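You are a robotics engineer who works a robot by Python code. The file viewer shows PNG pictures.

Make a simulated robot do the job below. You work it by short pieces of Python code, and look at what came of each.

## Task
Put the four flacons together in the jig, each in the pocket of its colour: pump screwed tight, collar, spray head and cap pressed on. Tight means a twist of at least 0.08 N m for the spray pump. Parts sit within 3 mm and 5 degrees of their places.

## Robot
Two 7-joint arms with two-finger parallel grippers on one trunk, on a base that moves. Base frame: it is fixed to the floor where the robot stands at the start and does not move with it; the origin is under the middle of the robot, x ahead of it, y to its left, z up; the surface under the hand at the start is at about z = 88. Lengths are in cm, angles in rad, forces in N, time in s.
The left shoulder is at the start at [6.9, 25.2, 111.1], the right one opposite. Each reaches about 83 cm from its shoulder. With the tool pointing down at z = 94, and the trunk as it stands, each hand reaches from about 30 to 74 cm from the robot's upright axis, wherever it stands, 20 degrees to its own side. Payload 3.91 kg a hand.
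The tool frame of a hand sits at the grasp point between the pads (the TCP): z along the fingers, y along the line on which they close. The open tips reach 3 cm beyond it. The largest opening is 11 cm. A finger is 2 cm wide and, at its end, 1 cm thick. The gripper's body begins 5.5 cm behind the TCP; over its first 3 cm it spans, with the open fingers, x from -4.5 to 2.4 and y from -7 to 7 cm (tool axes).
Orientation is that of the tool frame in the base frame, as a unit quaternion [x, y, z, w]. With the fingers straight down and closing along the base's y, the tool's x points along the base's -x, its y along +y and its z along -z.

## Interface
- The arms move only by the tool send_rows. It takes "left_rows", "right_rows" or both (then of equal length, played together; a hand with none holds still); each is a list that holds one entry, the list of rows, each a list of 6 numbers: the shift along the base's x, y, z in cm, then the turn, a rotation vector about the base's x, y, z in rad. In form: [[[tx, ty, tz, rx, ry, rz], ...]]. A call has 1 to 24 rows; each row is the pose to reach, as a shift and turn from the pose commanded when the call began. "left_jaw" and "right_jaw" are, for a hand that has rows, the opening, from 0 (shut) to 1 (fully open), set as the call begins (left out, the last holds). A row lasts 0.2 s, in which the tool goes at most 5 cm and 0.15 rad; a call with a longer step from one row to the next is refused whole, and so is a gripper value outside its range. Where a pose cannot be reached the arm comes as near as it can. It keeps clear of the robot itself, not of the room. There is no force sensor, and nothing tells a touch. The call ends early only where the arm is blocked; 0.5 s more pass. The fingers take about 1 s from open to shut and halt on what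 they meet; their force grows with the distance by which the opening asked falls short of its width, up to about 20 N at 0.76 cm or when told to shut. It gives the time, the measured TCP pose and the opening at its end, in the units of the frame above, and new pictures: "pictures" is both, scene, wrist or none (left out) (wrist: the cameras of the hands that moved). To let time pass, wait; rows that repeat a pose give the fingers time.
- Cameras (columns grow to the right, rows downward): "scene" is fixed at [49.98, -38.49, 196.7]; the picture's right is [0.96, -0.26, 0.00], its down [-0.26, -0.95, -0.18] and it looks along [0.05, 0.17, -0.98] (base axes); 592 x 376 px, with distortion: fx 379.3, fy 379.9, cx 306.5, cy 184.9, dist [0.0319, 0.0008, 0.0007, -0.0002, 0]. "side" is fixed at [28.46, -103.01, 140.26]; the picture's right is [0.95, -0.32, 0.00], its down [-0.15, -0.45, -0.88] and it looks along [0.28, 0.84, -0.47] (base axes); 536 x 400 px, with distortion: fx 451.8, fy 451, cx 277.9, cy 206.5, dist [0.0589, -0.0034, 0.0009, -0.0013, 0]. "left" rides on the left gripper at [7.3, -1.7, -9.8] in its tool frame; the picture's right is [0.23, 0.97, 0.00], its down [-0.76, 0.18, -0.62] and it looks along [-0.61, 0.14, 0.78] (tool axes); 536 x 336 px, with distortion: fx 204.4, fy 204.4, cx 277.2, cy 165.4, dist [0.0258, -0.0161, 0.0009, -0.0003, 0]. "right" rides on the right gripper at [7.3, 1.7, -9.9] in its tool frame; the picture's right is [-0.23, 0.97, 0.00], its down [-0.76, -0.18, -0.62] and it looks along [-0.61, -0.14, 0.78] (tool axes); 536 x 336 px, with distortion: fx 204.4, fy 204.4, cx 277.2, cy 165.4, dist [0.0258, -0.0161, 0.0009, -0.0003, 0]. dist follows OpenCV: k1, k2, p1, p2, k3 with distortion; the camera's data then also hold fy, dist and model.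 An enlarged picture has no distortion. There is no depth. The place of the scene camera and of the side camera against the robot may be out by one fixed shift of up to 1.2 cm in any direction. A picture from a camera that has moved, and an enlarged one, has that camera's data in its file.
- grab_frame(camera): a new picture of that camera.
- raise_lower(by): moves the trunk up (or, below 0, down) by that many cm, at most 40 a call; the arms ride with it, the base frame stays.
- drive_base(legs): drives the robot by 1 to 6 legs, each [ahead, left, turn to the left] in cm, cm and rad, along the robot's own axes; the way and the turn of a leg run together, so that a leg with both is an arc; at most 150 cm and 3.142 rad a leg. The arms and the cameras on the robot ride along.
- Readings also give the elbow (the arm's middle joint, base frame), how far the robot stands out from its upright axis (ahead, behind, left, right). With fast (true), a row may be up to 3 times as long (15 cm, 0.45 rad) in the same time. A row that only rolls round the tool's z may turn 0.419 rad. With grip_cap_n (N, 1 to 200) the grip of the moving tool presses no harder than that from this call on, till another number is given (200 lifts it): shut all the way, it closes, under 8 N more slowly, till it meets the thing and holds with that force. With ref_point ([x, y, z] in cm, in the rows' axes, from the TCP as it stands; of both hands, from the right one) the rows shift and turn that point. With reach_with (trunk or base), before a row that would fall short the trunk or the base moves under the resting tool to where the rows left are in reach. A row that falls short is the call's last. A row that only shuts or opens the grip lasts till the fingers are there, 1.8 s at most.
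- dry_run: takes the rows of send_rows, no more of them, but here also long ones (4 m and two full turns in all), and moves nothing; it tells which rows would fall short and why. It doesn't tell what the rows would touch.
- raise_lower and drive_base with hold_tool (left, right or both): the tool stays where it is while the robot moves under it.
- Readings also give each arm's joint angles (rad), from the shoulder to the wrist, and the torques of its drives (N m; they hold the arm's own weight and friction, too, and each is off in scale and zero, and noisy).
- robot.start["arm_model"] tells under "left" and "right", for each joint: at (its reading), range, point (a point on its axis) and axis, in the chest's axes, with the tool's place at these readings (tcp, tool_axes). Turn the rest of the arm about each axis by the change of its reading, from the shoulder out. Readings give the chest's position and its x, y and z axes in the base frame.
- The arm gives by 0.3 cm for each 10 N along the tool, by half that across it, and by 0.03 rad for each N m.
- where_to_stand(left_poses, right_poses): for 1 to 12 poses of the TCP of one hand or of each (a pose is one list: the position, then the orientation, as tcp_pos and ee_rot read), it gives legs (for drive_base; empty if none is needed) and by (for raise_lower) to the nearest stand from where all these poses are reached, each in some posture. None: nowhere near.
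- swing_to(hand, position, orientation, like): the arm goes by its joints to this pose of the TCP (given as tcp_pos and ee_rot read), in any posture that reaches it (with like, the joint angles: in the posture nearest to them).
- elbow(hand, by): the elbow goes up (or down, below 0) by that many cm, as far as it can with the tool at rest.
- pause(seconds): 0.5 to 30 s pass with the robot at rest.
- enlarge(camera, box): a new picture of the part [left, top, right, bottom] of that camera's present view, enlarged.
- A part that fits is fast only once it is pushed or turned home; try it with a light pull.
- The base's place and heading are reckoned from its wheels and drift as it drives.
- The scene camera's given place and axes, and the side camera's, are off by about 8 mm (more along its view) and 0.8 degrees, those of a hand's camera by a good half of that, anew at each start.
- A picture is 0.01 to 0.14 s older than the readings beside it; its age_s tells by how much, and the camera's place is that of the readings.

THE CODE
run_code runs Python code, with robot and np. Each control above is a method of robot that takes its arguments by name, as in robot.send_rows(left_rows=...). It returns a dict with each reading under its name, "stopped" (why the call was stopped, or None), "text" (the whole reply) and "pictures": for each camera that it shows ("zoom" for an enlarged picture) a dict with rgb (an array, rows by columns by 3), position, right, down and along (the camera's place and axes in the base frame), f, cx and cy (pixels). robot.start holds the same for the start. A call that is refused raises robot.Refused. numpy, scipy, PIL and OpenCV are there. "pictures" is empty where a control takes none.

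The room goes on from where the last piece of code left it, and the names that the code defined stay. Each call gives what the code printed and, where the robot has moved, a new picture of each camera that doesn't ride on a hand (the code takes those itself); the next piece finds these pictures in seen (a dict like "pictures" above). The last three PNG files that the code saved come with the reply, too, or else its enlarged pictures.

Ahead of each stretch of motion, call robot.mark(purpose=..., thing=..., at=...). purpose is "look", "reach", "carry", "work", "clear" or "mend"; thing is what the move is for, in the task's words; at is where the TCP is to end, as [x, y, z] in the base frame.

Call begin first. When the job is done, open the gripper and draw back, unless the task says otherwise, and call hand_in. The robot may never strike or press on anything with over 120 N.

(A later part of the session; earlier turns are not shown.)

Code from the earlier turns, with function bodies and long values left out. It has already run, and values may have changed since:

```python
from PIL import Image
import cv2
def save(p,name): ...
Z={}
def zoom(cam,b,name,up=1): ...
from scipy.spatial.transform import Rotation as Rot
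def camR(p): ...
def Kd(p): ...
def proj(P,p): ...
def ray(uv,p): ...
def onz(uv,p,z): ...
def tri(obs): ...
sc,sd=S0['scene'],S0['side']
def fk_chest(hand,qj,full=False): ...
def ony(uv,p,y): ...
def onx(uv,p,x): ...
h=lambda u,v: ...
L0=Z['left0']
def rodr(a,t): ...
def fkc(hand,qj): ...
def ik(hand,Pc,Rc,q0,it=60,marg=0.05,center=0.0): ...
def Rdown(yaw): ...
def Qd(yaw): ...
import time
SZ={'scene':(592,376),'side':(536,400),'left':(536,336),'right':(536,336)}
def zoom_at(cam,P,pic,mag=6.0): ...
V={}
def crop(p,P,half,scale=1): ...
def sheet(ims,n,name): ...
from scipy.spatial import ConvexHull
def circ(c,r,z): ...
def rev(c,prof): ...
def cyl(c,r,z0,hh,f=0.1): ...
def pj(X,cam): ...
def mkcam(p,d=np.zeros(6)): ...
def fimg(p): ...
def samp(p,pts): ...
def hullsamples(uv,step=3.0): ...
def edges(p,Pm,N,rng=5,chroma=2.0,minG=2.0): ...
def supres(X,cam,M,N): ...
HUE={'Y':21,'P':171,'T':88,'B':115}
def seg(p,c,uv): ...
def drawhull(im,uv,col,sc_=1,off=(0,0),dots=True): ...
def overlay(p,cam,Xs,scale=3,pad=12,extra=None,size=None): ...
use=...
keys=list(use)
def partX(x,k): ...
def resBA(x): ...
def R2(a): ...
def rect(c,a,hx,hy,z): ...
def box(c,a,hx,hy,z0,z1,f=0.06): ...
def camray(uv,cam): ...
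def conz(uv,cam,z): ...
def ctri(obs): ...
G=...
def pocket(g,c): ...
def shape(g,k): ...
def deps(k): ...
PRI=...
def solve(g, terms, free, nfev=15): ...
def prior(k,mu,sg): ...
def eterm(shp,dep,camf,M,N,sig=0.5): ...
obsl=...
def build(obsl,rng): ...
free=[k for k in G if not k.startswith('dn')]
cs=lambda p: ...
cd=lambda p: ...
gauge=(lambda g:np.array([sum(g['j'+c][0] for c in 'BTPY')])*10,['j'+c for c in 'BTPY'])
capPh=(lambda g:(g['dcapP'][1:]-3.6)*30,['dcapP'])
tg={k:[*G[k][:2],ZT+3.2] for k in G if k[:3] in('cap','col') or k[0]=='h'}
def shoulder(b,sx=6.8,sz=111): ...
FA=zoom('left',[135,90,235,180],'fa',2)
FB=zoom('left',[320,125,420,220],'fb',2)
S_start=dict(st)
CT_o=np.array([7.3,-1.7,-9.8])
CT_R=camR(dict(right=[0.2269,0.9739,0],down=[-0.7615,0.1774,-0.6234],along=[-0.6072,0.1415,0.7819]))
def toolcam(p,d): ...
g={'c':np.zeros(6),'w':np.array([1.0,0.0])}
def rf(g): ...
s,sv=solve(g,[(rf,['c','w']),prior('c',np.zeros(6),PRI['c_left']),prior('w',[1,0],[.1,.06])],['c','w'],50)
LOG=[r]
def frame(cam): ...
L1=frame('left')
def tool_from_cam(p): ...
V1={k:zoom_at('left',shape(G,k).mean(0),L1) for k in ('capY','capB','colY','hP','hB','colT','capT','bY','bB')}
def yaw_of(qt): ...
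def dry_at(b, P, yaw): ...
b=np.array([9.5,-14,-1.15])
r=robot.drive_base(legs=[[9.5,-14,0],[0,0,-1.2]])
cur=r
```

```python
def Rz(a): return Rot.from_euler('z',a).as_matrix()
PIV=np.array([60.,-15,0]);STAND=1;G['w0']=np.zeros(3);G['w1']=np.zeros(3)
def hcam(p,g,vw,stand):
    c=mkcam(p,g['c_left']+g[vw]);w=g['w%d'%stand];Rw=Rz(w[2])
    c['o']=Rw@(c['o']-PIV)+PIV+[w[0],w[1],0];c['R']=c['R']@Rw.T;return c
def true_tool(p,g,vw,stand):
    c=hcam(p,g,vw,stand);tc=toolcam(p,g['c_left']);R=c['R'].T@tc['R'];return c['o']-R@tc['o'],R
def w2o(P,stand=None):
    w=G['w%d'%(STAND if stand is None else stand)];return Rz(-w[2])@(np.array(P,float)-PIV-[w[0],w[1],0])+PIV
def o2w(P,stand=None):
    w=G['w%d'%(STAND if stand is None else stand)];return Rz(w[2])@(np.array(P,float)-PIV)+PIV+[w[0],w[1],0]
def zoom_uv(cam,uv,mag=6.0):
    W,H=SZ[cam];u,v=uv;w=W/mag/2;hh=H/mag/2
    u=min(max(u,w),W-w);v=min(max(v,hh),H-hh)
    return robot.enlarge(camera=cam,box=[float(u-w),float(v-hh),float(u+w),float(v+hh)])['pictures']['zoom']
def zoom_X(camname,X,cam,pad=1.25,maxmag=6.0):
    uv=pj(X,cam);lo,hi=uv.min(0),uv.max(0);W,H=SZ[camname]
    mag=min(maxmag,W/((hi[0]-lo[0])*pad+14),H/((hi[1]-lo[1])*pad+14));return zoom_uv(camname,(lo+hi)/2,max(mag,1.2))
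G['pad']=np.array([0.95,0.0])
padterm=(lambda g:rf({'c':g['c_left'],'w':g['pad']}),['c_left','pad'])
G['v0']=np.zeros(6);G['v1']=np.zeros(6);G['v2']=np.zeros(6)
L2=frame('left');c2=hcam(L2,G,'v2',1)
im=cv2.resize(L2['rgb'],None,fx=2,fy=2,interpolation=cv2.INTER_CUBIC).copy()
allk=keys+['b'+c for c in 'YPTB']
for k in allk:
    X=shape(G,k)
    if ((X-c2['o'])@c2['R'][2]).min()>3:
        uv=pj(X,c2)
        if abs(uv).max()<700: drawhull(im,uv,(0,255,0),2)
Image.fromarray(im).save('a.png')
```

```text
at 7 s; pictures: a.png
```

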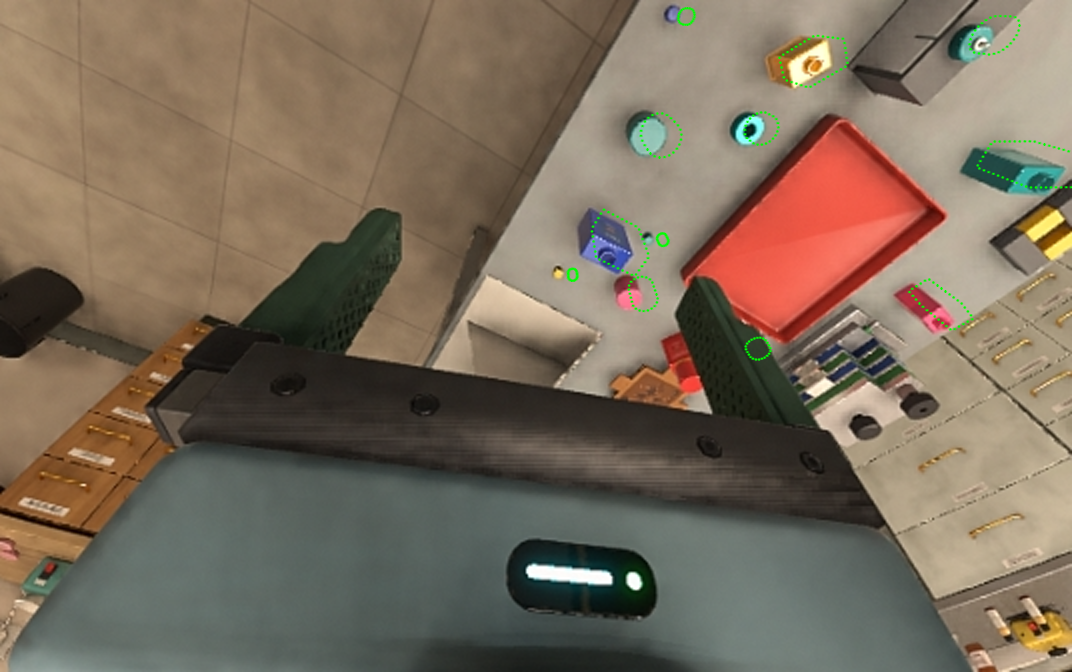

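```python
def seg2(p,c,uvs):
    hsv=cv2.cvtColor(p['rgb'],cv2.COLOR_RGB2HSV).astype(int);dh=np.abs((hsv[...,0]-HUE[c]+90)%180-90)
    m=((dh<{'Y':9,'P':7,'T':14,'B':14}[c])&(hsv[...,1]>(110 if c=='Y' else 55))).astype(np.uint8)
    m=cv2.morphologyEx(m,cv2.MORPH_CLOSE,np.ones((3,3)))
    n,lab,stt,cen=cv2.connectedComponentsWithStats(m);A=ConvexHull(uvs).volume;c0=(uvs.min(0)+uvs.max(0))/2
    cand=[i for i in range(1,n) if 0.3*A<stt[i,4]<1.8*A]
    if not cand: return None
    best=min(cand,key=lambda i:np.linalg.norm(cen[i]-c0));ys,xs=np.nonzero(lab==best);return np.c_[xs,ys].astype(float)
def meas(p,X,cam,rng=3,filt=None,**kw):
    Pm,N=hullsamples(pj(X,cam));M,ok=edges(p,Pm,N,rng,**kw)
    if filt is not None: ok&=filt(Pm,N)
    return M[ok],N[ok]
def upfilt(X,cam,th=0.85):
    c=X.mean(0);d=pj(np.array([c,c+[0,0,1]]),cam);d=d[1]-d[0];d/=np.linalg.norm(d);return lambda Pm,N:(N@d)<th
def drift_from(ks,zs,vw,stand):
    T=[]
    for k in ks:
        p=zs[k];uv=pj(shape(G,k),hcam(p,G,vw,stand));b=seg2(p,k[-1],uv)
        if b is None: print('no blob',k);continue
        c=(b.min(0)+b.max(0))/2
        def f(g,k=k,p=p,c=c):
            u=pj(shape(g,k),hcam(p,g,vw,stand));return ((u.min(0)+u.max(0))/2-c)/3
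        T.append((f,['w%d'%stand]))
    w='w%d'%stand;s,_=solve(G,T+[prior(w,G[w],[3,3,.03])],[w],30);print('drift',G[w],[np.round(t(G)*3,1) for t,_ in T])
ks=['capT','hB','colT','hT','hY','bB','bY','pT','bT']
V2={k:zoom_X('left',shape(G,k),c2) for k in ks}
drift_from(ks[:5],V2,'v2',1)
HV=[(k,V[k]['left'],'v0',0) for k in keys if 'left' in use[k]]+[(k,V1[k],'v1',0) for k in ('capY','capB','colY','hP','hB','capT')]+[(k,V2[k],'v2',1) for k in ks]
obsl=[o for o in obsl if o[1]!='left']
VN=np.r_[[.08]*3,[.002]*3]
def hterms(HV,rng):
    T=[]
    for k,p,vw,sn in HV:
        camf=lambda g,p=p,vw=vw,sn=sn:hcam(p,g,vw,sn);X=shape(G,k)
        M,N=meas(p,X,camf(G),rng,upfilt(X,camf(G)) if k[0]=='p' else None)
        T.append(eterm(lambda g,k=k:shape(g,k),deps(k)+['c_left',vw,'w%d'%sn],camf,M,N))
    return T
def fullBA(rngs,extra=[],exfree=[]):
    vs=sorted({o[2] for o in HV});ws=sorted({'w%d'%o[3] for o in HV}-{'w0'})
    fr=free+vs+ws+['pad']+exfree
    for rng in rngs:
        T,MM=build(obsl,3);TH_=hterms(HV,rng)
        s,sdv=solve(G,T+TH_+extra+[gauge,capPh,padterm,prior('pad',[1,0],[.1,.06])]+[prior(k,np.zeros(6),PRI[k]) for k in PRI]+[prior(v,np.zeros(6),VN) for v in vs]+[prior(w,G[w],[3,3,.05]) for w in ws],fr,8)
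    print(s.cost)
    for k in ['c_scene','c_side','c_left','pad','zt','zr','jig','jz']+vs+ws: print(k,G[k],sdv[k])
    return TH_
TH_=fullBA((8,5,3,3))
print([(o[0],o[2],round(float(np.median(abs(t(G)))),2)) for o,(t,_) in zip(HV,TH_)])
sheet([overlay(p,hcam(p,G,vw,sn),[shape(G,k)],size=200) for k,p,vw,sn in HV],7,'a.png')
```

```text
drift [0.717 1.195 0.02 ] [array([-1.9,  0. ]), array([ 0.5, -1. ]), array([ 1.4, -0.2]), array([-0.2,  1.7]), array([0.1, 1.1])]
637.253973735793
c_scene [ 0.48  -0.607 -0.147 -0.012 -0.002 -0.02 ] [0.227 0.208 0.437 0.001 0.001 0.002]
c_side [ 0.524  0.308 -0.166 -0.     0.     0.006] [0.275 0.276 0.493 0.    0.002 0.001]
c_left [-0.161  0.063 -0.44   0.    -0.004  0.001] [0.2   0.104 0.251 0.001 0.002 0.002]
pad [1.025 0.11 ] [0.091 0.157]
zt [87.23] [0.316]
zr [94.829] [0.291]
jig [89.927 -7.394  0.046] [0.343 0.22  0.002]
jz [2.115 3.572] [0.018 0.019]
v0 [-0.025 -0.008  0.026  0.    -0.001  0.   ] [0.07  0.065 0.067 0.001 0.001 0.001]
v1 [ 0.069 -0.035  0.017  0.     0.001  0.   ] [0.074 0.068 0.064 0.001 0.001 0.001]
v2 [-0.038  0.051 -0.14   0.     0.     0.   ] [0.093 0.098 0.112 0.001 0.002 0.002]
w1 [0.685 1.178 0.021] [0.259 0.302 0.002]
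[('capY', 'v0', 0.14), ('capB', 'v0', 0.17), ('colY', 'v0', 0.13), ('hP', 'v0', 0.14), ('pT', 'v0', 0.16), ('capY', 'v1', 0.19), ('capB', 'v1', 0.29), ('colY', 'v1', 0.22), ('hP', 'v1', 0.16), ('hB', 'v1', 0.24), ('capT', 'v1', 0.24), ('capT', 'v2', 0.49), ('hB', 'v2', 0.24), ('colT', 'v2', 0.32), ('hT', 'v2', 0.17), ('hY', 'v2', 0.28), ('bB', 'v2', 0.17), ('bY', 'v2', 0.44), ('pT', 'v2', 0.27), ('bT', 'v2', 0.15)]
at 7 s; pictures: a.png
```

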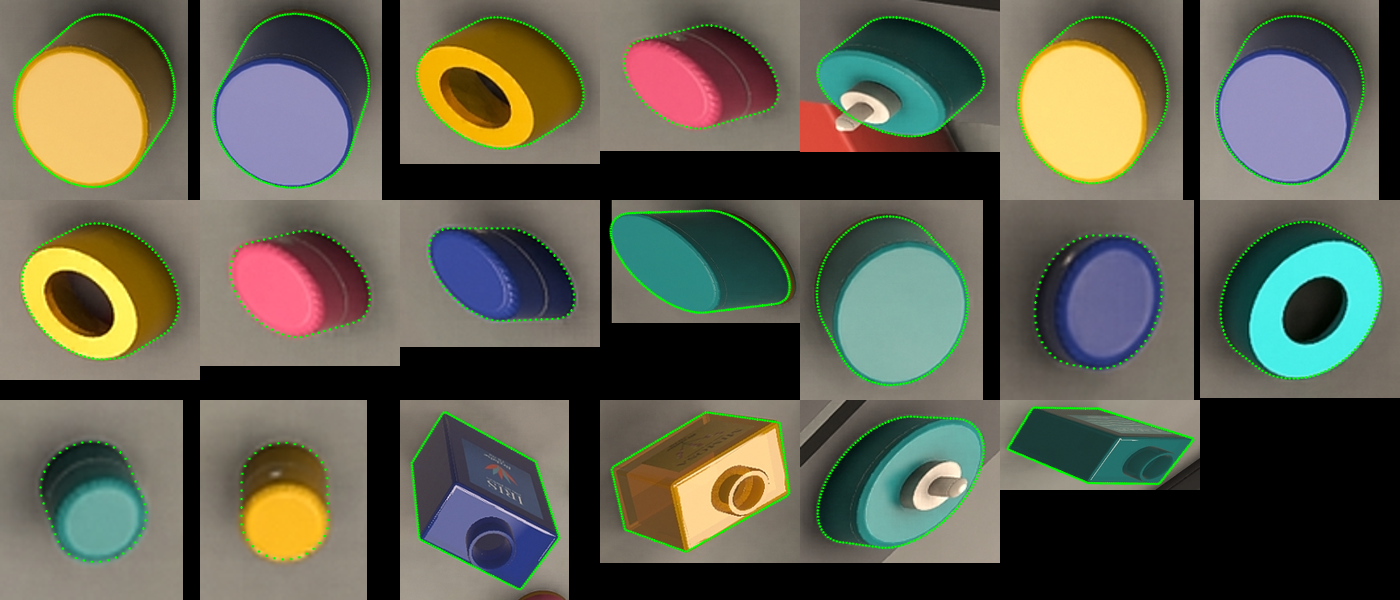

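```python
print(padterm[0](G))
padterm=(lambda g:np.tile(rf({'c':g['c_left'],'w':g['pad']})/8,64),['c_left','pad'])
G['c_left'][:3]=[0.17,0.24,-0.6];G['pad']=np.array([0.95,0.0])
for v in ('v0','v1','v2'): G[v][:3]+=np.array([-0.161,0.063,-0.44])-G['c_left'][:3]
TH_=fullBA((4,3,3,3,3,3));print(rf({'c':G['c_left'],'w':G['pad']}))
```

```text
[ 6.565  0.361  6.383  9.178 33.082  4.902 27.296 10.987]
569.3495554608945
c_scene [ 0.481 -0.608 -0.143 -0.012 -0.002 -0.02 ] [0.099 0.097 0.237 0.001 0.001 0.002]
c_side [ 0.524  0.308 -0.165 -0.001  0.     0.006] [0.148 0.149 0.201 0.    0.001 0.001]
c_left [ 0.173  0.24  -0.6    0.    -0.004  0.001] [0.029 0.035 0.169 0.001 0.002 0.001]
pad [ 0.939 -0.083] [0.015 0.061]
zt [87.23] [0.176]
zr [94.829] [0.171]
jig [89.928 -7.393  0.046] [0.128 0.121 0.002]
jz [2.113 3.572] [0.015 0.008]
v0 [-0.358 -0.185  0.187  0.    -0.001  0.   ] [0.096 0.096 0.108 0.001 0.001 0.001]
v1 [-0.263 -0.211  0.176  0.     0.001  0.   ] [0.099 0.102 0.111 0.001 0.001 0.001]
v2 [-0.371 -0.126  0.021  0.     0.     0.   ] [0.332 0.137 0.079 0.001 0.001 0.001]
w1 [0.683 1.177 0.021] [0.331 0.126 0.001]
[ 2.395 -0.044  2.544 -0.108  4.631 -0.696  4.406 -0.817]
at 7 s; pictures: none, as the robot has not moved
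```

```python
class Sol: pass
def solve(g,terms,free,nfev=10):
    idx={};n=0
    for k in free: idx[k]=slice(n,n+len(g[k]));n+=len(g[k])
    terms=[t for t in terms if any(k in idx for k in t[1])]
    for it in range(nfev):
        Hs=np.zeros((n,n));bs=np.zeros(n);cost=0
        for tt in terms:
            t,d=tt[:2];r0=t(g);ks=[k for k in dict.fromkeys(d) if k in idx];cols=np.concatenate([np.arange(idx[k].start,idx[k].stop) for k in ks]);J=np.zeros((len(r0),len(cols)));m=0
            if len(r0)==0: continue
            for k in ks:
                for j in range(len(g[k])):
                    g2=dict(g);v=g[k].copy();v[j]+=1e-5;g2[k]=v;J[:,m]=(t(g2)-r0)/1e-5;m+=1
            sc_=getattr(t,'rob',None);w=np.ones(len(r0)) if sc_ is None else 1/(1+(r0/sc_)**2)
            Hs[np.ix_(cols,cols)]+=J.T@(J*w[:,None]);bs[cols]+=J.T@(w*r0);cost+=(w*r0**2).sum()
        Hs+=np.eye(n)*1e-4;dx=-np.linalg.solve(Hs,bs)
        for k in free: g[k]=g[k]+dx[idx[k]]
        if abs(dx).max()<2e-4: break
    cov=np.linalg.inv(Hs);s=Sol();s.cost=cost;s.cov=cov;s.idx=idx
    return s,{k:np.sqrt(np.diag(cov))[idx[k]] for k in free}
def eterm(shp,dep,camf,M,N,sig=0.5,rob=1.0):
    w=np.sqrt(min(1,16/max(len(M),1)))/sig
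    f=lambda g:supres(shp(g),camf(g),M,N)*w if len(M) else np.zeros(0)
    f.rob=rob*w;return (f,dep)
padterm=(lambda g:rf({'c':g['c_left'],'w':g['pad']}),['c_left','pad'])
t0=time.time();TH_=fullBA((3,3));print(rf({'c':G['c_left'],'w':G['pad']}),time.time()-t0)
for k in allk: print(k,G[k],G['d'+k])
```

```text
670.7401946578987
c_scene [ 0.32  -1.097  0.018 -0.012 -0.004 -0.02 ] [0.179 0.144 0.324 0.001 0.001 0.002]
c_side [ 0.2   -0.262  0.466 -0.    -0.     0.006] [0.243 0.202 0.419 0.    0.002 0.001]
c_left [ 0.231  0.255 -0.66   0.001 -0.003 -0.   ] [0.027 0.029 0.129 0.001 0.002 0.001]
pad [ 0.944 -0.083] [0.014 0.045]
zt [87.714] [0.221]
zr [95.272] [0.195]
jig [89.483 -6.985  0.046] [0.272 0.136 0.002]
jz [2.111 3.55 ] [0.017 0.016]
v0 [-0.067 -0.036  0.015  0.    -0.002  0.   ] [0.058 0.06  0.059 0.001 0.001 0.001]
v1 [ 0.027 -0.052  0.051  0.001 -0.     0.   ] [0.059 0.06  0.056 0.001 0.001 0.001]
v2 [ 0.     0.054 -0.067 -0.     0.001  0.001] [0.08  0.071 0.065 0.001 0.002 0.002]
w1 [0.189 1.449 0.02 ] [0.142 0.23  0.002]
[-0.223  0.271 -0.032  0.373  0.283 -0.279  0.218 -0.284] 3.9239766597747803
capY [37.268  2.159] [1.534 3.566]
capB [43.911  4.462] [1.873 3.577]
capT [ 41.711 -39.042] [1.77  3.588]
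capP [ 53.101 -54.938] [1.649 3.61 ]
colY [ 46.625 -16.777] [1.194 1.578]
colT [ 50.519 -32.794] [1.435 1.603]
colP [71.827  9.477] [1.292 1.58 ]
colB [ 74.942 -53.368] [1.546 1.579]
hP [ 41.244 -21.071] [0.591 1.212]
hB [ 37.272 -30.315] [0.595 1.196]
hT [ 50.633 -47.979] [0.59 1.2 ]
hY [ 44.109 -58.33 ] [0.588 1.214]
pP [55.603  2.064] [1.06  1.298]
pB [55.912 -4.941] [1.281 1.298]
pY [ 56.238 -11.861] [0.955 1.295]
pT [ 56.548 -18.885] [1.203 1.301]
bY [ 48.907 -26.531  -0.435] [1.153 1.662 4.943]
bP [ 86.629 -34.088   1.478] [1.267 1.959 5.753]
bT [ 75.52  -19.692  -0.982] [1.367 2.247 6.544]
bB [ 44.954 -50.279  -1.467] [1.47  2.564 7.375]
at 7 s; pictures: none, as the robot has not moved
```

```python
def wrap(a): return (a+np.pi)%(2*np.pi)-np.pi
def rd():
    P=o2w(cur['left_tcp_pos']);R=Rz(G['w%d'%STAND][2])@Rot.from_quat(cur['left_ee_rot']).as_matrix();return P,R
def Ryaw(R): return np.arctan2(-R[1,0],-R[0,0])
def curve(pts,rad=4.0):
    pts=[np.array(p,float) for p in pts];out=[pts[0]]
    for i in range(1,len(pts)-1):
        a,b,c=pts[i-1],pts[i],pts[i+1];la,lc=np.linalg.norm(a-b),np.linalg.norm(c-b)
        ri=rad[i-1] if hasattr(rad,'__len__') else rad
        p0=b+(a-b)/la*min(ri,la*(0.9 if i==1 else .5));p2=b+(c-b)/lc*min(ri,lc*(0.9 if i==len(pts)-2 else .5))
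        for t in np.linspace(0,1,12): out.append((1-t)**2*p0+2*t*(1-t)*b+t*t*p2)
    out.append(pts[-1]);out=np.array(out);S=np.r_[0,np.cumsum(np.linalg.norm(np.diff(out,axis=0),axis=1)+1e-9)];return out,S
def ease(n,ramp=2.0):
    t=(np.arange(n)+.5);v=np.minimum(1,np.minimum(t/ramp,(n-t)/ramp)+.1);return np.cumsum(v)/v.sum()
def plan(via,yaw=None,dyaw=None,Rt=None,rad=4.0,vmax=4.2,turn=(0,1),start=None):
    P,R=rd() if start is None else start
    C_,S=curve([P]+list(via),rad);y0=Ryaw(R)
    if dyaw is None: dyaw=0 if yaw is None else wrap(yaw-y0)
    Rg=Rdown(y0+dyaw) if Rt is None else Rt
    tilt=Rot.from_matrix((Rz(-dyaw)@Rg)@R.T).as_rotvec()
    for n in range(2,80):
        e=ease(n);pos=np.c_[[np.interp(e*S[-1],S,C_[:,k]) for k in range(3)]].T
        tt=np.arange(1,n+1)/n;u=np.clip((e-turn[0])/(turn[1]-turn[0]),0,1)
        du=np.diff(np.r_[0,u]).max()
        if np.linalg.norm(np.diff(np.vstack([P,pos]),axis=0),axis=1).max()<=vmax and du*np.hypot(dyaw,np.linalg.norm(tilt))<=0.147: break
    Rs=[Rz(dyaw*a)@Rot.from_rotvec(tilt*a).as_matrix() for a in u]
    return P,pos,Rs
def torows(P,pos,Rs,R0=np.eye(3)):
    Rw=Rz(-G['w%d'%STAND][2])
    return [[*map(float,Rw@(p-P)),*map(float,Rw@Rot.from_matrix(Rr@R0.T).as_rotvec())] for p,Rr in zip(pos,Rs)]
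def show(r):
    P,R=rd();print('t',r['time'],'tcp(w)',P,'yaw %.3f'%Ryaw(R),'zax',R[:2,2],'gap',r['left_finger_gap'],'stopped',r['stopped'],'\n  q',r['left_joint angles'],'tau',r['left_joint torques'],'elbow',r['left_elbow'],'chest z',r['chest position'][2])
def send(rows,jaw=None,**kw):
    global cur
    if jaw is not None: kw['left_jaw']=float(np.clip(jaw/11,0,1))
    r=robot.send_rows(left_rows=[rows],**kw);cur=r;LOG.append(r);show(r)
    if r['stopped'] or 'short' in r['text']: print(r['text'])
    return r
def go(via,jaw=None,dry=False,kw={},**k):
    P,pos,Rs=plan(via,**k);n=len(pos)
    if dry or n<=24:
        sel=np.unique(np.round(np.linspace(0,n-1,min(n,24))).astype(int))
        rows=torows(P,pos[sel],[Rs[i] for i in sel]);t=robot.dry_run(left_rows=[rows])['text']
        if dry: print(n,'rows:',t);return
        if 'every row is in reach' not in t: raise RuntimeError(t)
        return send(rows,jaw,**kw)
    raise RuntimeError('too many rows %d'%n)
def shift(d,n=None,dyaw=0,jaw=None,vmax=2.0,hold=0,**kw):
    d=np.array(d,float)
    if n is None: n=max(1,int(np.ceil(max(np.linalg.norm(d)/vmax,abs(dyaw)/0.12))))+1
    e=np.r_[ease(n,1.5),np.ones(hold)];return send(torows(np.zeros(3),[d*a for a in e],[Rz(dyaw*a) for a in e]),jaw,**kw)
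def mark(purpose,thing,at): robot.mark(purpose=purpose,thing=thing,at=[round(float(v),2) for v in w2o(at)])
ZT=G['zt'][0]
tb=np.r_[G['bB'][:2],ZT+G['dbB'][2]+0.5]
mark('reach','blue flacon',tb)
r=go([tb+[-2,1,14],tb+[0,0,5.5]],yaw=G['bB'][2],jaw=7.6)
```

```text
t 9.0 tcp(w) [ 45.197 -50.4   101.01 ] yaw -1.460 zax [0. 0.] gap 7.59 stopped None 
  q [1.674, 0.705, -1.553, 1.744, 1.484, -1.536, 0.775] tau [13.24, 0.58, 10.81, 1.64, -0.07, -0.04, 0.09] elbow [61.42, -25.78, 121.63] chest z 124.57
at 9 s; pictures: scene, side
```

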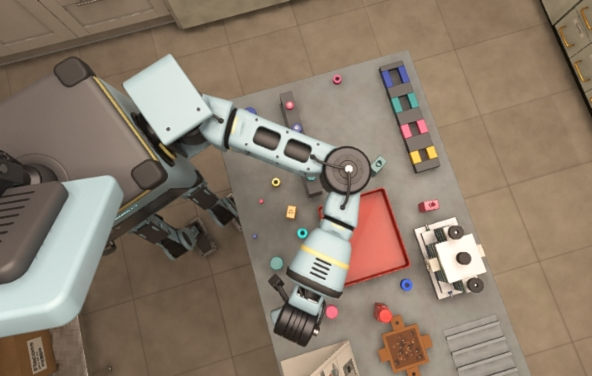

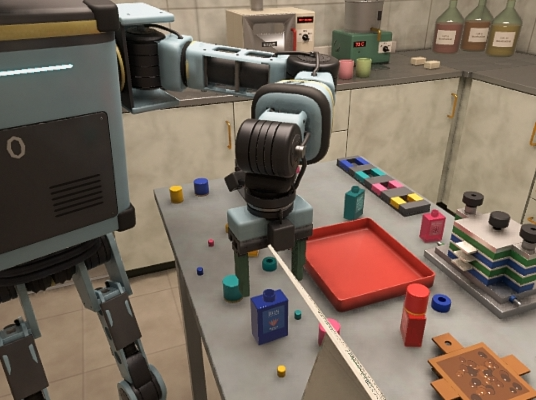

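```python
NV=3
def newview():
    global NV
    vw='v%d'%NV;NV+=1;G[vw]=np.zeros(6);L=frame('left');return vw,L
def fingers(gap,g=None):
    w,e=G['pad'];y=gap/2+e
    return [np.array([[w,s*y,3],[-w,s*y,3],[-w,s*y,0],[w,s*y,0]]) for s in(-1,1)]
def overview(L,vw,ks,name='a.png'):
    c=hcam(L,G,vw,STAND);im=cv2.resize(L['rgb'],None,fx=2,fy=2,interpolation=cv2.INTER_CUBIC).copy()
    for k in ks:
        X=shape(G,k)
        if ((X-c['o'])@c['R'][2]).min()>3:
            uv=pj(X,c)
            if abs(uv).max()<700: drawhull(im,uv,(0,255,0),2)
    Image.fromarray(im).save(name)
vw,L=newview();overview(L,vw,allk)
c=hcam(L,G,vw,STAND)
ks=['bB','capT','hT','colT','hB','hY']
zs={k:zoom_X('left',shape(G,k),c) for k in ks}
FP=[zoom_X('left',F,toolcam(L,G['c_left'])) for F in fingers(cur['left_finger_gap'])]
sheet([overlay(zs[k],hcam(zs[k],G,vw,STAND),[shape(G,k)],size=300,pad=25) for k in ks],3,'b.png')
sheet([overlay(p,toolcam(p,G['c_left']),[F],size=600,pad=25) for p,F in zip(FP,fingers(cur['left_finger_gap']))],2,'c.png')
print(true_tool(L,G,vw,STAND)[0])
```

```text
[ 45.273 -50.252 101.033]
at 9 s; pictures: a.png, b.png, c.png
```

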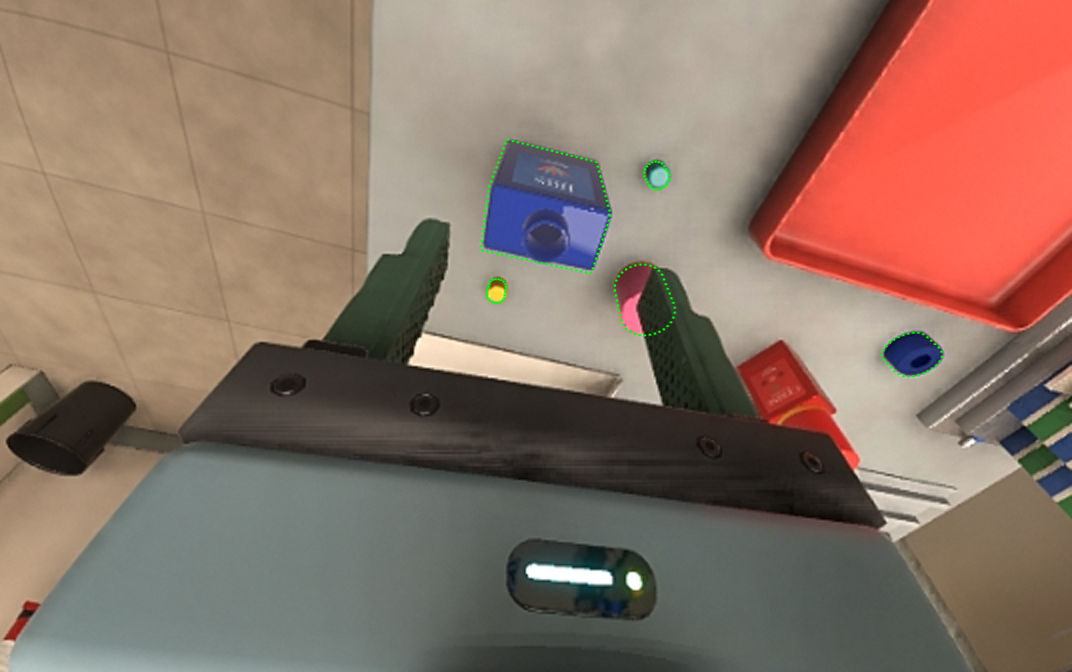

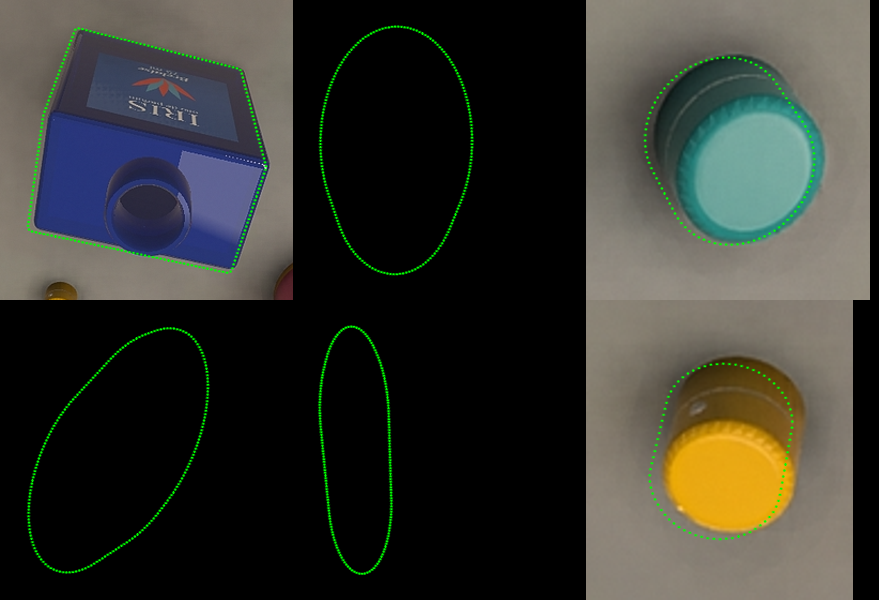

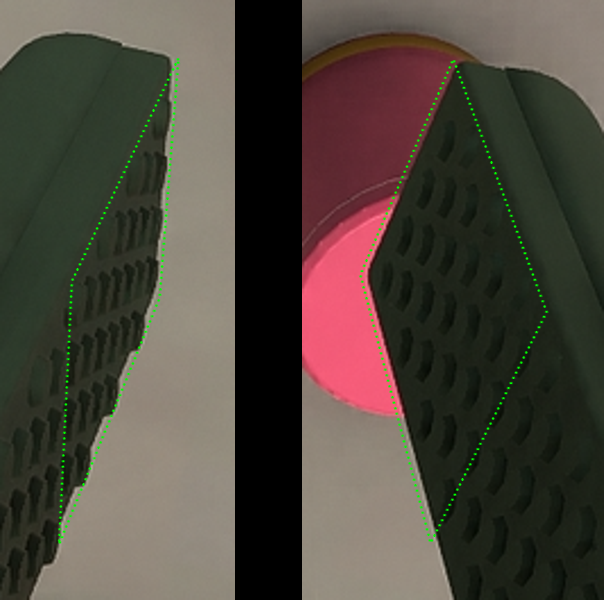

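```python
def padX(g,gap,s):
    w,e=g['pad'];y=gap/2+e;return np.array([[w,s*y,3],[-w,s*y,3]])
def padline(p,gap,s):
    camf=lambda g:toolcam(p,g['c_left']);uv=pj(padX(G,gap,s),camf(G));t=np.linspace(.12,.88,20)[:,None];Pm=uv[0]*(1-t)+uv[1]*t
    d=uv[1]-uv[0];d/=np.linalg.norm(d);N=np.tile([d[1],-d[0]],(20,1));M,ok=edges(p,Pm,N,6);M=M[ok]
    def f(g):
        u=pj(padX(g,gap,s),camf(g));d=u[1]-u[0];d/=np.linalg.norm(d);return (M-u[0])@[d[1],-d[0]]/2.0
    return (f,['c_left','pad'])
PADT=[padline(FA,11.0,-1),padline(FB,11.0,1),padline(FP[0],7.6,-1),padline(FP[1],7.6,1)]
print([np.round(t(G).mean()*2,2) for t,_ in PADT])
zs['colB']=zoom_X('left',shape(G,'colB'),c)
def fitview(ks,zs,vw,rngs=(12,8,4,3),sig=np.r_[[.3]*3,[.003]*3]):
    for rng in rngs:
        T=hterms([(k,zs[k],vw,STAND) for k in ks],rng);s,sv=solve(G,T+[prior(vw,np.zeros(6),sig)],[vw],6)
    print(vw,G[vw],sv[vw],[(k,len(t(G)),round(float(np.median(abs(t(G)/t.rob))),2)) for k,(t,_) in zip(ks,T)])
ks=['bB','hT','hY','colB'];fitview(ks,zs,vw)
HV+=[(k,zs[k],vw,STAND) for k in ks]
TH_=fullBA((3,3),extra=PADT);print([np.round(t(G).mean()*2,2) for t,_ in PADT],padterm[0](G))
P,R=true_tool(L,G,vw,STAND);print(P,Ryaw(R),R[:,2],G['bB'],G['dbB'])
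sheet([overlay(zs[k],hcam(zs[k],G,vw,STAND),[shape(G,k)],size=400,pad=25) for k in ks],4,'b.png')
```

```text
[np.float64(0.62), np.float64(-1.06), np.float64(-1.65), np.float64(1.97)]
v3 [-0.151  0.101 -0.145  0.001  0.002 -0.001] [0.009 0.019 0.009 0.001 0.    0.   ] [('bB', 187, 0.41), ('hT', 79, 0.5), ('hY', 66, 0.17), ('colB', 156, 0.22)]
663.2012811021967
c_scene [ 0.36  -0.992 -0.51  -0.012 -0.004 -0.021] [0.146 0.122 0.23  0.001 0.001 0.002]
c_side [ 0.258 -0.265 -0.095 -0.001 -0.001  0.006] [0.221 0.126 0.295 0.    0.002 0.001]
c_left [ 0.226  0.31  -0.952  0.002 -0.002 -0.   ] [0.022 0.022 0.064 0.001 0.001 0.001]
pad [0.962 0.014] [0.012 0.019]
zt [87.761] [0.131]
zr [95.348] [0.113]
jig [89.59  -7.058  0.047] [0.19  0.129 0.002]
jz [2.115 3.564] [0.015 0.011]
v0 [-0.054 -0.069  0.056  0.    -0.002  0.   ] [0.058 0.056 0.053 0.001 0.001 0.001]
v1 [ 0.03  -0.03   0.064  0.001 -0.     0.   ] [0.059 0.059 0.056 0.001 0.001 0.001]
v2 [ 0.07   0.06  -0.049 -0.     0.     0.001] [0.061 0.055 0.06  0.001 0.001 0.001]
v3 [-0.072  0.028 -0.03  -0.001  0.001 -0.   ] [0.061 0.057 0.066 0.001 0.001 0.001]
w1 [0.065 1.104 0.021] [0.128 0.169 0.002]
[np.float64(0.22), np.float64(-0.77), np.float64(-0.09), np.float64(0.52)] [ 0.218  0.199  0.329  0.279  0.009 -0.406 -0.026 -0.43 ]
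[ 45.124 -50.638 101.078] -1.4581040272209655 [ 0.001  0.001 -1.   ] [ 44.892 -50.545  -1.463] [1.466 2.579 7.406]
at 9 s; pictures: b.png
```

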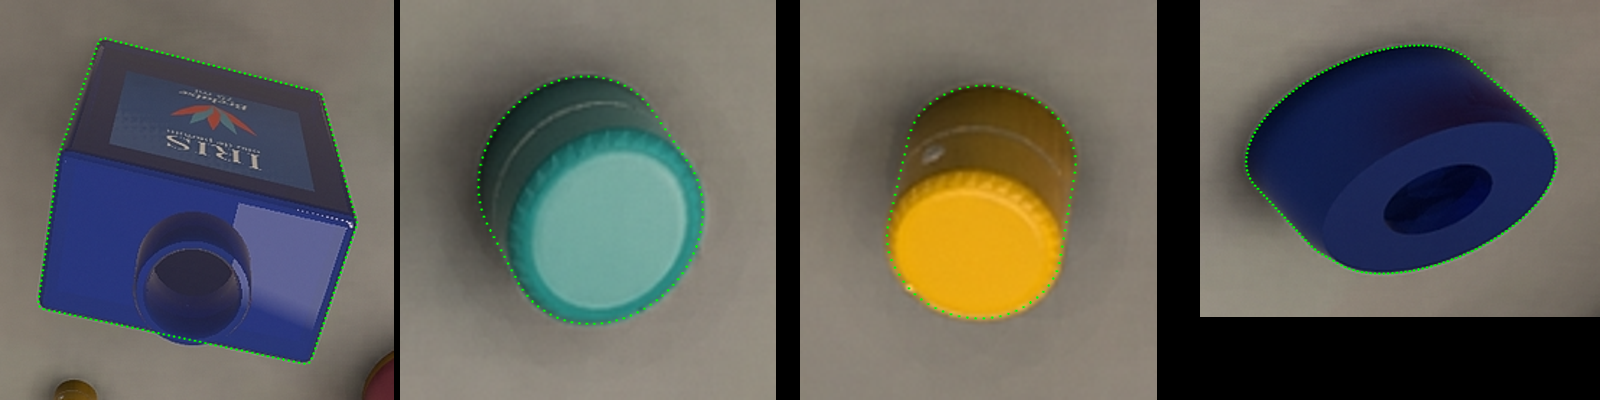

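```python
ZT=G['zt'][0]
def grip(gap=0,**kw): return send([[0,0,0,0,0,0]],jaw=gap,**kw)
tb=np.r_[G['bB'][:2],ZT+G['dbB'][2]+0.5]
shift(tb-P,dyaw=wrap(G['bB'][2]-Ryaw(R)))
grip()
vw,L=newview();overview(L,vw,['bB'])
```

```text
t 10.3 tcp(w) [ 44.804 -50.403  95.41 ] yaw -1.466 zax [0. 0.] gap 7.59 stopped None 
  q [1.578, 0.689, -1.587, 1.721, 1.395, -1.452, 0.77] tau [12.25, 0.81, 10.34, 2.04, -0.03, 0.02, 0.06] elbow [60.88, -26.06, 118.77] chest z 124.57
t 11.4 tcp(w) [ 44.774 -50.403  95.51 ] yaw -1.466 zax [0.003 0.   ] gap 5.16 stopped None 
  q [1.58, 0.689, -1.587, 1.723, 1.395, -1.454, 0.77] tau [12.79, 0.83, 10.2, 1.77, -0.01, -0.11, 0.03] elbow [60.88, -26.06, 118.77] chest z 124.57
at 11 s; pictures: scene, side, a.png
```

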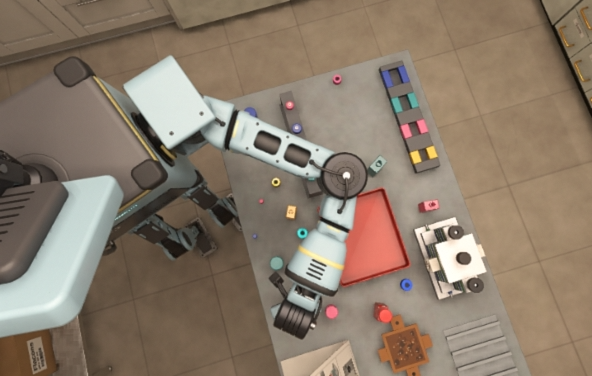

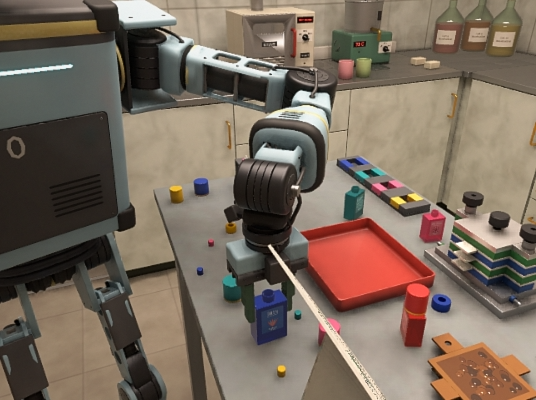

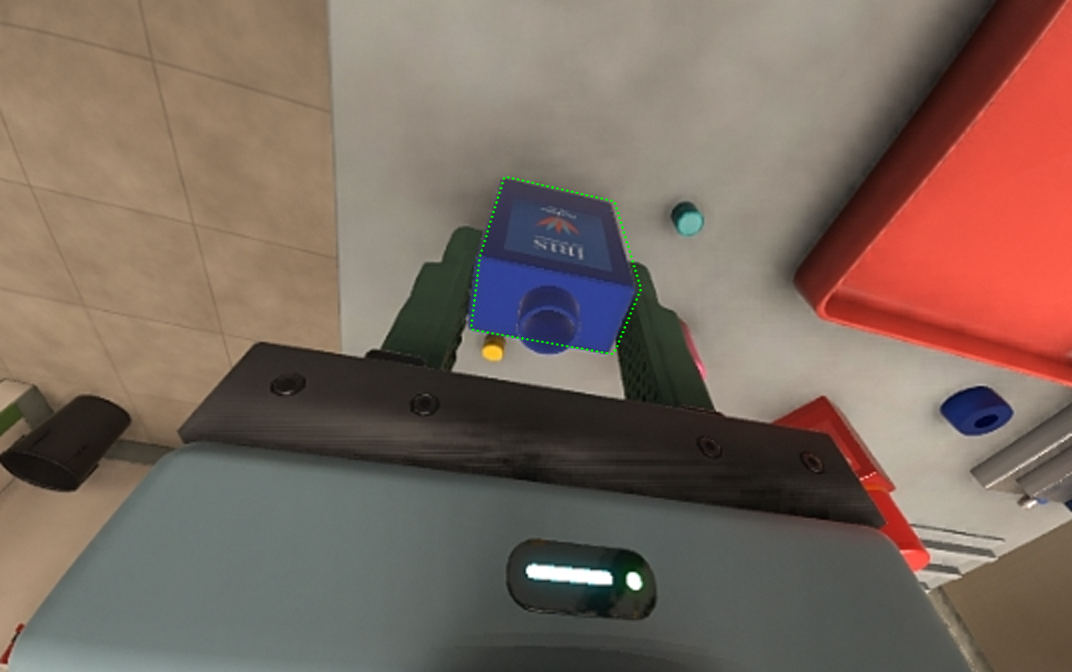

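```python
FL=np.diag([-1.,1,-1])
def local(k,g=None):
    g=G if g is None else g;t,c=k[:-1],k[-1];o=(0,0)
    if t=='b': d=g['db'+c];return box(o,0,d[0],d[1],0,d[2],0.07)
    r,hh=g['d'+k]
    if t=='cap': b=0 if c=='Y' else 0.3;return cyl(o,r,b,hh-b,0.12)
    if t=='col': return rev(o,[(r,0),(r,hh-0.3),(r-0.08,hh)])
    return cyl(o,r,0,hh,0.12)
def held(X,ih): return X@(FL@Rot.from_rotvec(ih[3:]).as_matrix()).T+ih[:3]
def fit_held(k,p,ih0,rngs=(10,6,3,3),sig=[.3,.1,.3,.02,.03,.02],filt=None,name='b.png'):
    G['ih']=np.array(ih0,float);cam=toolcam(p,G['c_left']);X=local(k)
    for rng in rngs:
        M,N=meas(p,held(X,G['ih']),cam,rng,filt);t=eterm(lambda g:held(X,g['ih']),['ih'],lambda g:cam,M,N)
        s,sv=solve(G,[t,prior('ih',ih0,np.array(sig))],['ih'],6)
    print('in hand',G['ih'],sv['ih'],len(M),np.median(abs(t[0](G)/t[0].rob)))
    return overlay(p,cam,[held(X,G['ih'])],size=500,pad=25,extra=M)
c=hcam(L,G,vw,STAND);ks=['hT','hY','colB'];zs={k:zoom_X('left',shape(G,k),c) for k in ks+['bB']}
fitview(ks,zs,vw);HV+=[(k,zs[k],vw,STAND) for k in ks]
P,R=true_tool(L,G,vw,STAND);print(P,Ryaw(R),R[:,2])
fit_held('bB',zs['bB'],[0,0,P[2]-ZT,0,0,0]).save('b.png')
jb=np.r_[pocket(G,'B'),ZT+G['jz'][0]+G['ih'][2]+1.5]
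mark('carry','blue flacon',jb-[0,0,3.1])
P,_=rd()
r=go([P+[0,0,11],[68,-24,107.5],jb+[0,0,6],jb],yaw=G['jig'][2],rad=[5,15,5],turn=(0.08,0.9),vmax=4.6)
```

```text
v4 [-0.045 -0.073 -0.171 -0.     0.002 -0.   ] [0.009 0.02  0.007 0.001 0.    0.   ] [('hT', 98, 0.18), ('hY', 69, 0.25), ('colB', 184, 0.16)]
[ 44.712 -50.425  95.554] -1.4669146574705483 [ 0.002  0.001 -1.   ]
in hand [-0.175  0.02   7.816  0.001 -0.009  0.006] [0.056 0.037 0.07  0.005 0.005 0.012] 175 0.11555596758972797
t 16.7 tcp(w) [88.833  5.149 99.13 ] yaw 0.047 zax [ 0.    -0.008] gap 5.16 stopped None 
  q [1.747, 1.965, -1.756, 1.183, 1.676, -1.37, 0.447] tau [-1.68, 0.49, 9.55, 0.27, -0.04, -0.08, 0.15] elbow [60.44, 13.43, 123.88] chest z 124.49
at 17 s; pictures: scene, side, b.png
```

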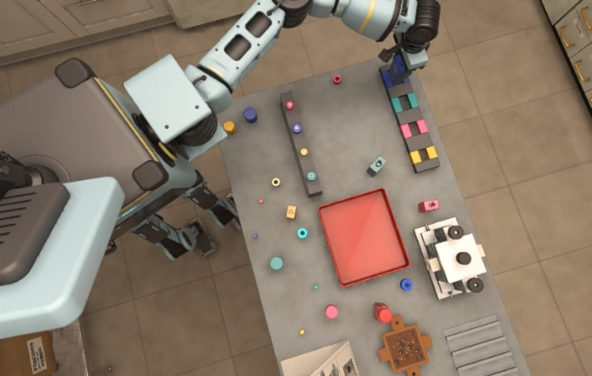

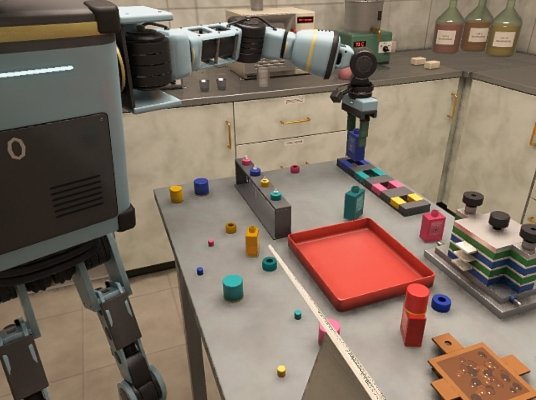

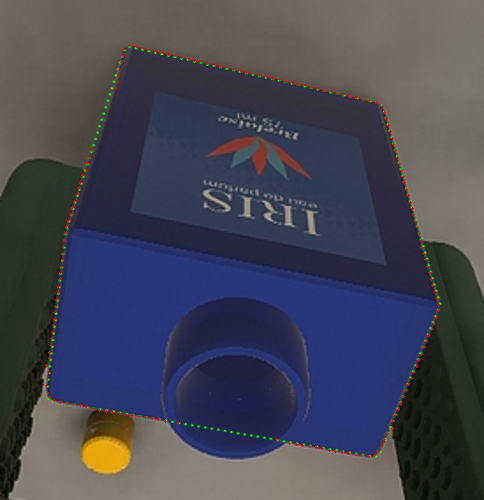

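```python
vw,L=newview();JK=[t+c for c in 'BTPY' for t in('jl','jr')];overview(L,vw,JK+['colP'])
c=hcam(L,G,vw,STAND)
zs={k:zoom_X('left',shape(G,k),c) for k in ['jlB','jlT','jrT','jlP','jrP']}
zh=zoom_X('left',held(local('bB'),G['ih']),toolcam(L,G['c_left']))
im=fit_held('bB',zh,G['ih'].copy())
P,R=true_tool(L,G,vw,STAND);Xw=held(local('bB'),G['ih'])@R.T+P
zsd=zoom_X('side',np.vstack([Xw,shape(G,'jlB'),shape(G,'jrB')]),mkcam(sd,G['c_side']),pad=1.1)
sheet([im,overlay(zsd,cd(zsd),[Xw,shape(G,'jlB'),shape(G,'jrB')],size=500)],2,'b.png')
sheet([overlay(zs[k],hcam(zs[k],G,vw,STAND),[shape(G,k)],size=400,pad=25) for k in zs],3,'c.png')
```

```text
in hand [-0.217  0.015  7.873 -0.001 -0.011  0.005] [0.036 0.017 0.042 0.003 0.004 0.009] 179 0.6631944141522963
at 17 s; pictures: a.png, b.png, c.png
```

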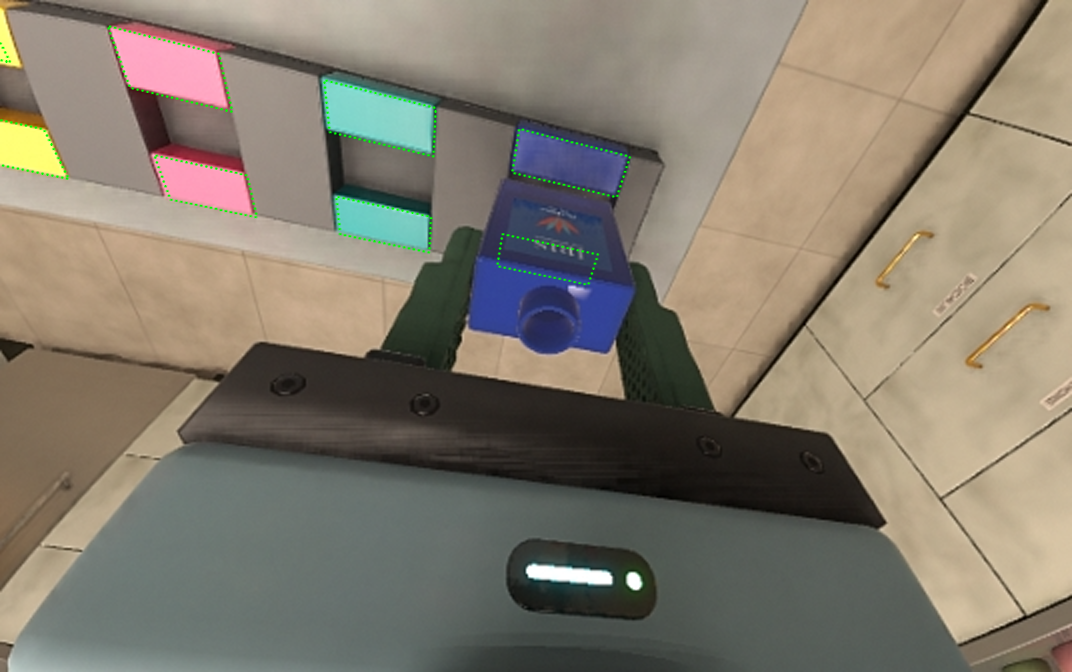

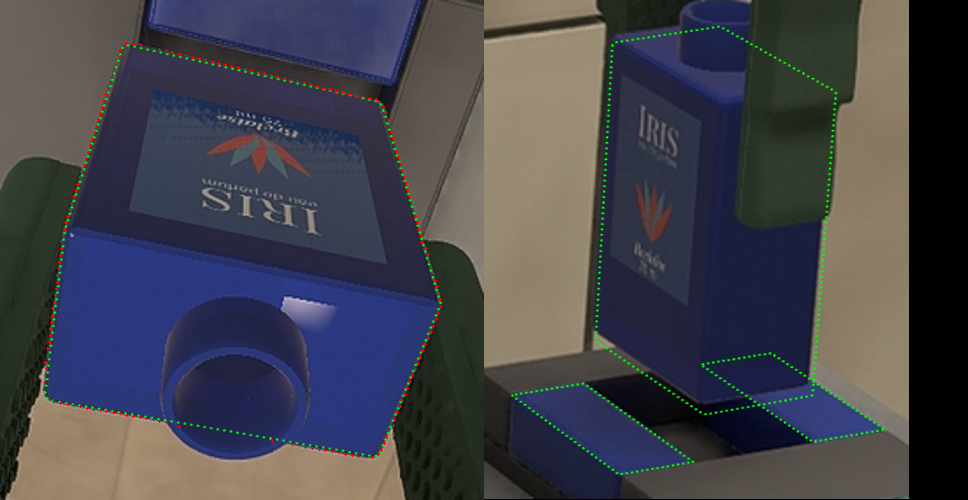

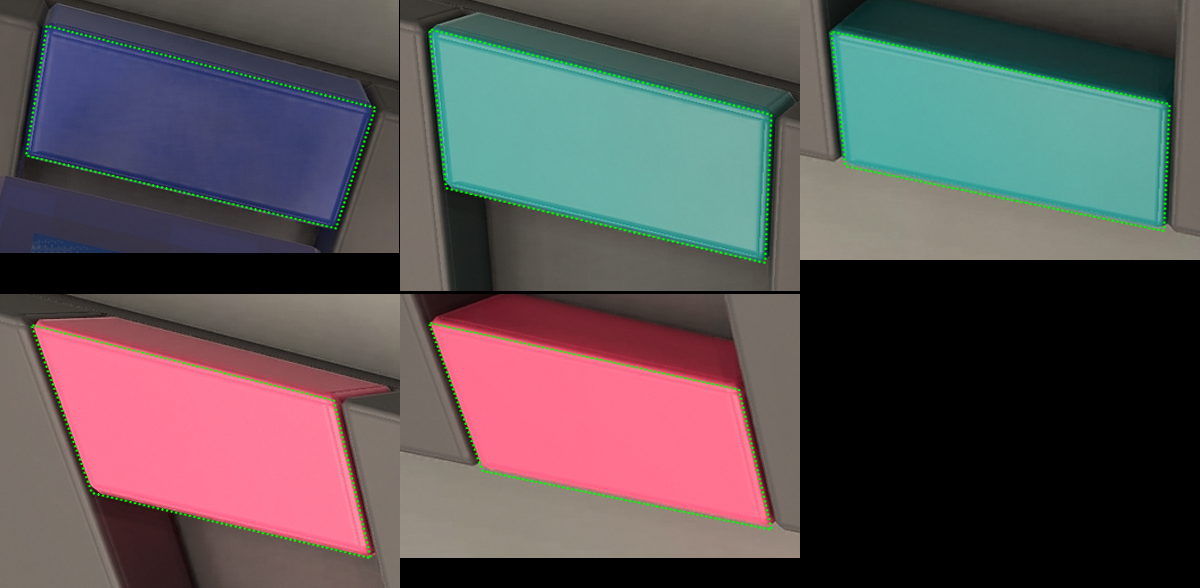

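```python
ks=list(zs);fitview(ks,zs,vw,rngs=(6,4,3));HV+=[(k,zs[k],vw,STAND) for k in ks]
def heldW(g,k,L,vw,sn,ihk='ih'):
    P,R=true_tool(L,g,vw,sn);return held(local(k,g),g[ihk])@R.T+P
def report(k,L,vw,tgt,ihk='ih'):
    P,R=true_tool(L,G,vw,STAND);B=R@G[ihk][:3]+P;Ro=R@FL@Rot.from_rotvec(G[ihk][3:]).as_matrix()
    print('tool',P,'yaw',round(Ryaw(R),4),'| part bottom',B,'axis',Ro[:2,2],'yaw',round(np.arctan2(Ro[1,0],Ro[0,0]),4),'| target - part',np.array(tgt)-B[:len(tgt)]);return B,Ro
report('bB',L,vw,pocket(G,'B'))
G['ihB']=G['ih'].copy()
cam=toolcam(zh,G['c_left']);M,N=meas(zh,held(local('bB'),G['ih']),cam,3)
EX=[eterm(lambda g:held(local('bB',g),g['ihB']),['ihB','c_left','dbB'],lambda g,p=zh:toolcam(p,g['c_left']),M,N),prior('ihB',[-0.175,0,7.816,0,0,0],np.array([.15,.05,.15,.01,.02,.02]))]
for rng in (8,4):
    M,N=meas(zsd,heldW(G,'bB',L,vw,1,'ihB'),cd(zsd),rng,lambda Pm,N:~((N[:,0]>0.2)&(Pm[:,1]<np.percentile(Pm[:,1],55))))
    ts=eterm(lambda g,L=L,vw=vw:heldW(g,'bB',L,vw,1,'ihB'),['ihB','c_left','dbB',vw,'w1','c_side'],lambda g,p=zsd:mkcam(p,g['c_side']),M,N)
    TH_=fullBA((3,),extra=PADT+EX+[ts],exfree=['ihB'])
EX.append(ts);EXF=['ihB']
print(G['ihB'],G['dbB'],[G['j'+c] for c in 'BTPY'])
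B,Ro=report('bB',L,vw,pocket(G,'B'),'ihB')
overlay(zsd,cd(zsd),[heldW(G,'bB',L,vw,1,'ihB'),shape(G,'jlB'),shape(G,'jrB')],size=700,extra=M).save('b.png')
```

```text
v5 [ 0.029 -0.083 -0.092 -0.004  0.002 -0.003] [0.017 0.019 0.013 0.001 0.001 0.   ] [('jlB', 172, 0.36), ('jlT', 198, 0.8), ('jrT', 197, 0.79), ('jlP', 197, 0.45), ('jrP', 200, 0.15)]
tool [88.545  5.323 99.119] yaw 0.0486 | part bottom [88.783  5.292 91.247] axis [-0.014  0.008] yaw 0.0539 | target - part [0.211 0.357]
790.3494510748241
c_scene [ 0.46  -0.914 -0.643 -0.012 -0.004 -0.021] [0.119 0.102 0.116 0.001 0.001 0.002]
c_side [ 0.375 -0.173 -0.273 -0.    -0.001  0.005] [0.185 0.079 0.15  0.    0.001 0.001]
c_left [ 0.215  0.298 -0.954  0.001 -0.002 -0.   ] [0.016 0.02  0.056 0.001 0.001 0.001]
pad [0.962 0.014] [0.012 0.017]
zt [87.668] [0.079]
zr [95.27] [0.073]
jig [89.715 -7.063  0.047] [0.113 0.115 0.002]
jz [2.124 3.571] [0.014 0.005]
v0 [-0.05  -0.075  0.066  0.001 -0.002 -0.   ] [0.058 0.055 0.05  0.001 0.001 0.001]
v1 [ 0.036 -0.027  0.056  0.002 -0.001  0.   ] [0.058 0.057 0.053 0.001 0.001 0.001]
v2 [ 0.061  0.091 -0.029  0.001 -0.001  0.002] [0.051 0.048 0.047 0.001 0.001 0.001]
v3 [-0.053  0.045  0.041  0.    -0.     0.   ] [0.046 0.043 0.042 0.001 0.001 0.001]
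v4 [-0.026 -0.061 -0.091  0.001  0.001  0.001] [0.046 0.044 0.044 0.001 0.001 0.001]
v5 [-0.008  0.013 -0.007 -0.004  0.002 -0.002] [0.07  0.057 0.059 0.001 0.001 0.001]
w1 [0.051 1.072 0.022] [0.094 0.099 0.002]
797.4155575101854
c_scene [ 0.432 -0.889 -0.628 -0.012 -0.004 -0.021] [0.12  0.101 0.117 0.001 0.001 0.002]
c_side [ 0.342 -0.167 -0.261 -0.    -0.001  0.005] [0.186 0.079 0.15  0.    0.001 0.001]
c_left [ 0.213  0.301 -0.952  0.001 -0.002 -0.   ] [0.016 0.02  0.056 0.001 0.001 0.001]
pad [0.962 0.013] [0.012 0.017]
zt [87.668] [0.079]
zr [95.269] [0.073]
jig [89.707 -7.074  0.047] [0.113 0.115 0.002]
jz [2.12  3.571] [0.014 0.006]
v0 [-0.049 -0.077  0.068  0.001 -0.003  0.   ] [0.058 0.055 0.05  0.001 0.001 0.001]
v1 [ 0.034 -0.027  0.058  0.002 -0.001  0.   ] [0.058 0.058 0.053 0.001 0.001 0.001]
v2 [ 0.061  0.086 -0.024  0.001 -0.001  0.001] [0.051 0.048 0.047 0.001 0.001 0.001]
v3 [-0.056  0.039  0.045 -0.    -0.     0.   ] [0.046 0.043 0.042 0.001 0.001 0.001]
v4 [-0.03  -0.063 -0.087  0.     0.001  0.   ] [0.046 0.044 0.044 0.001 0.001 0.001]
v5 [-0.01   0.033 -0.02  -0.003  0.002 -0.002] [0.07  0.057 0.059 0.001 0.001 0.001]
w1 [0.05  1.074 0.022] [0.094 0.099 0.002]
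[-0.149  0.017  7.798  0.    -0.003  0.01 ] [1.466 2.584 7.397] [array([12.761,  1.617,  2.622]), array([4.113, 1.521, 2.324]), array([-4.315,  1.401,  2.025]), array([-12.559,   1.305,   1.727])]
tool [88.634  5.327 99.123] yaw 0.049 | part bottom [88.791  5.302 91.326] axis [-0.004  0.006] yaw 0.0592 | target - part [0.318 0.371]
at 17 s; pictures: b.png
```

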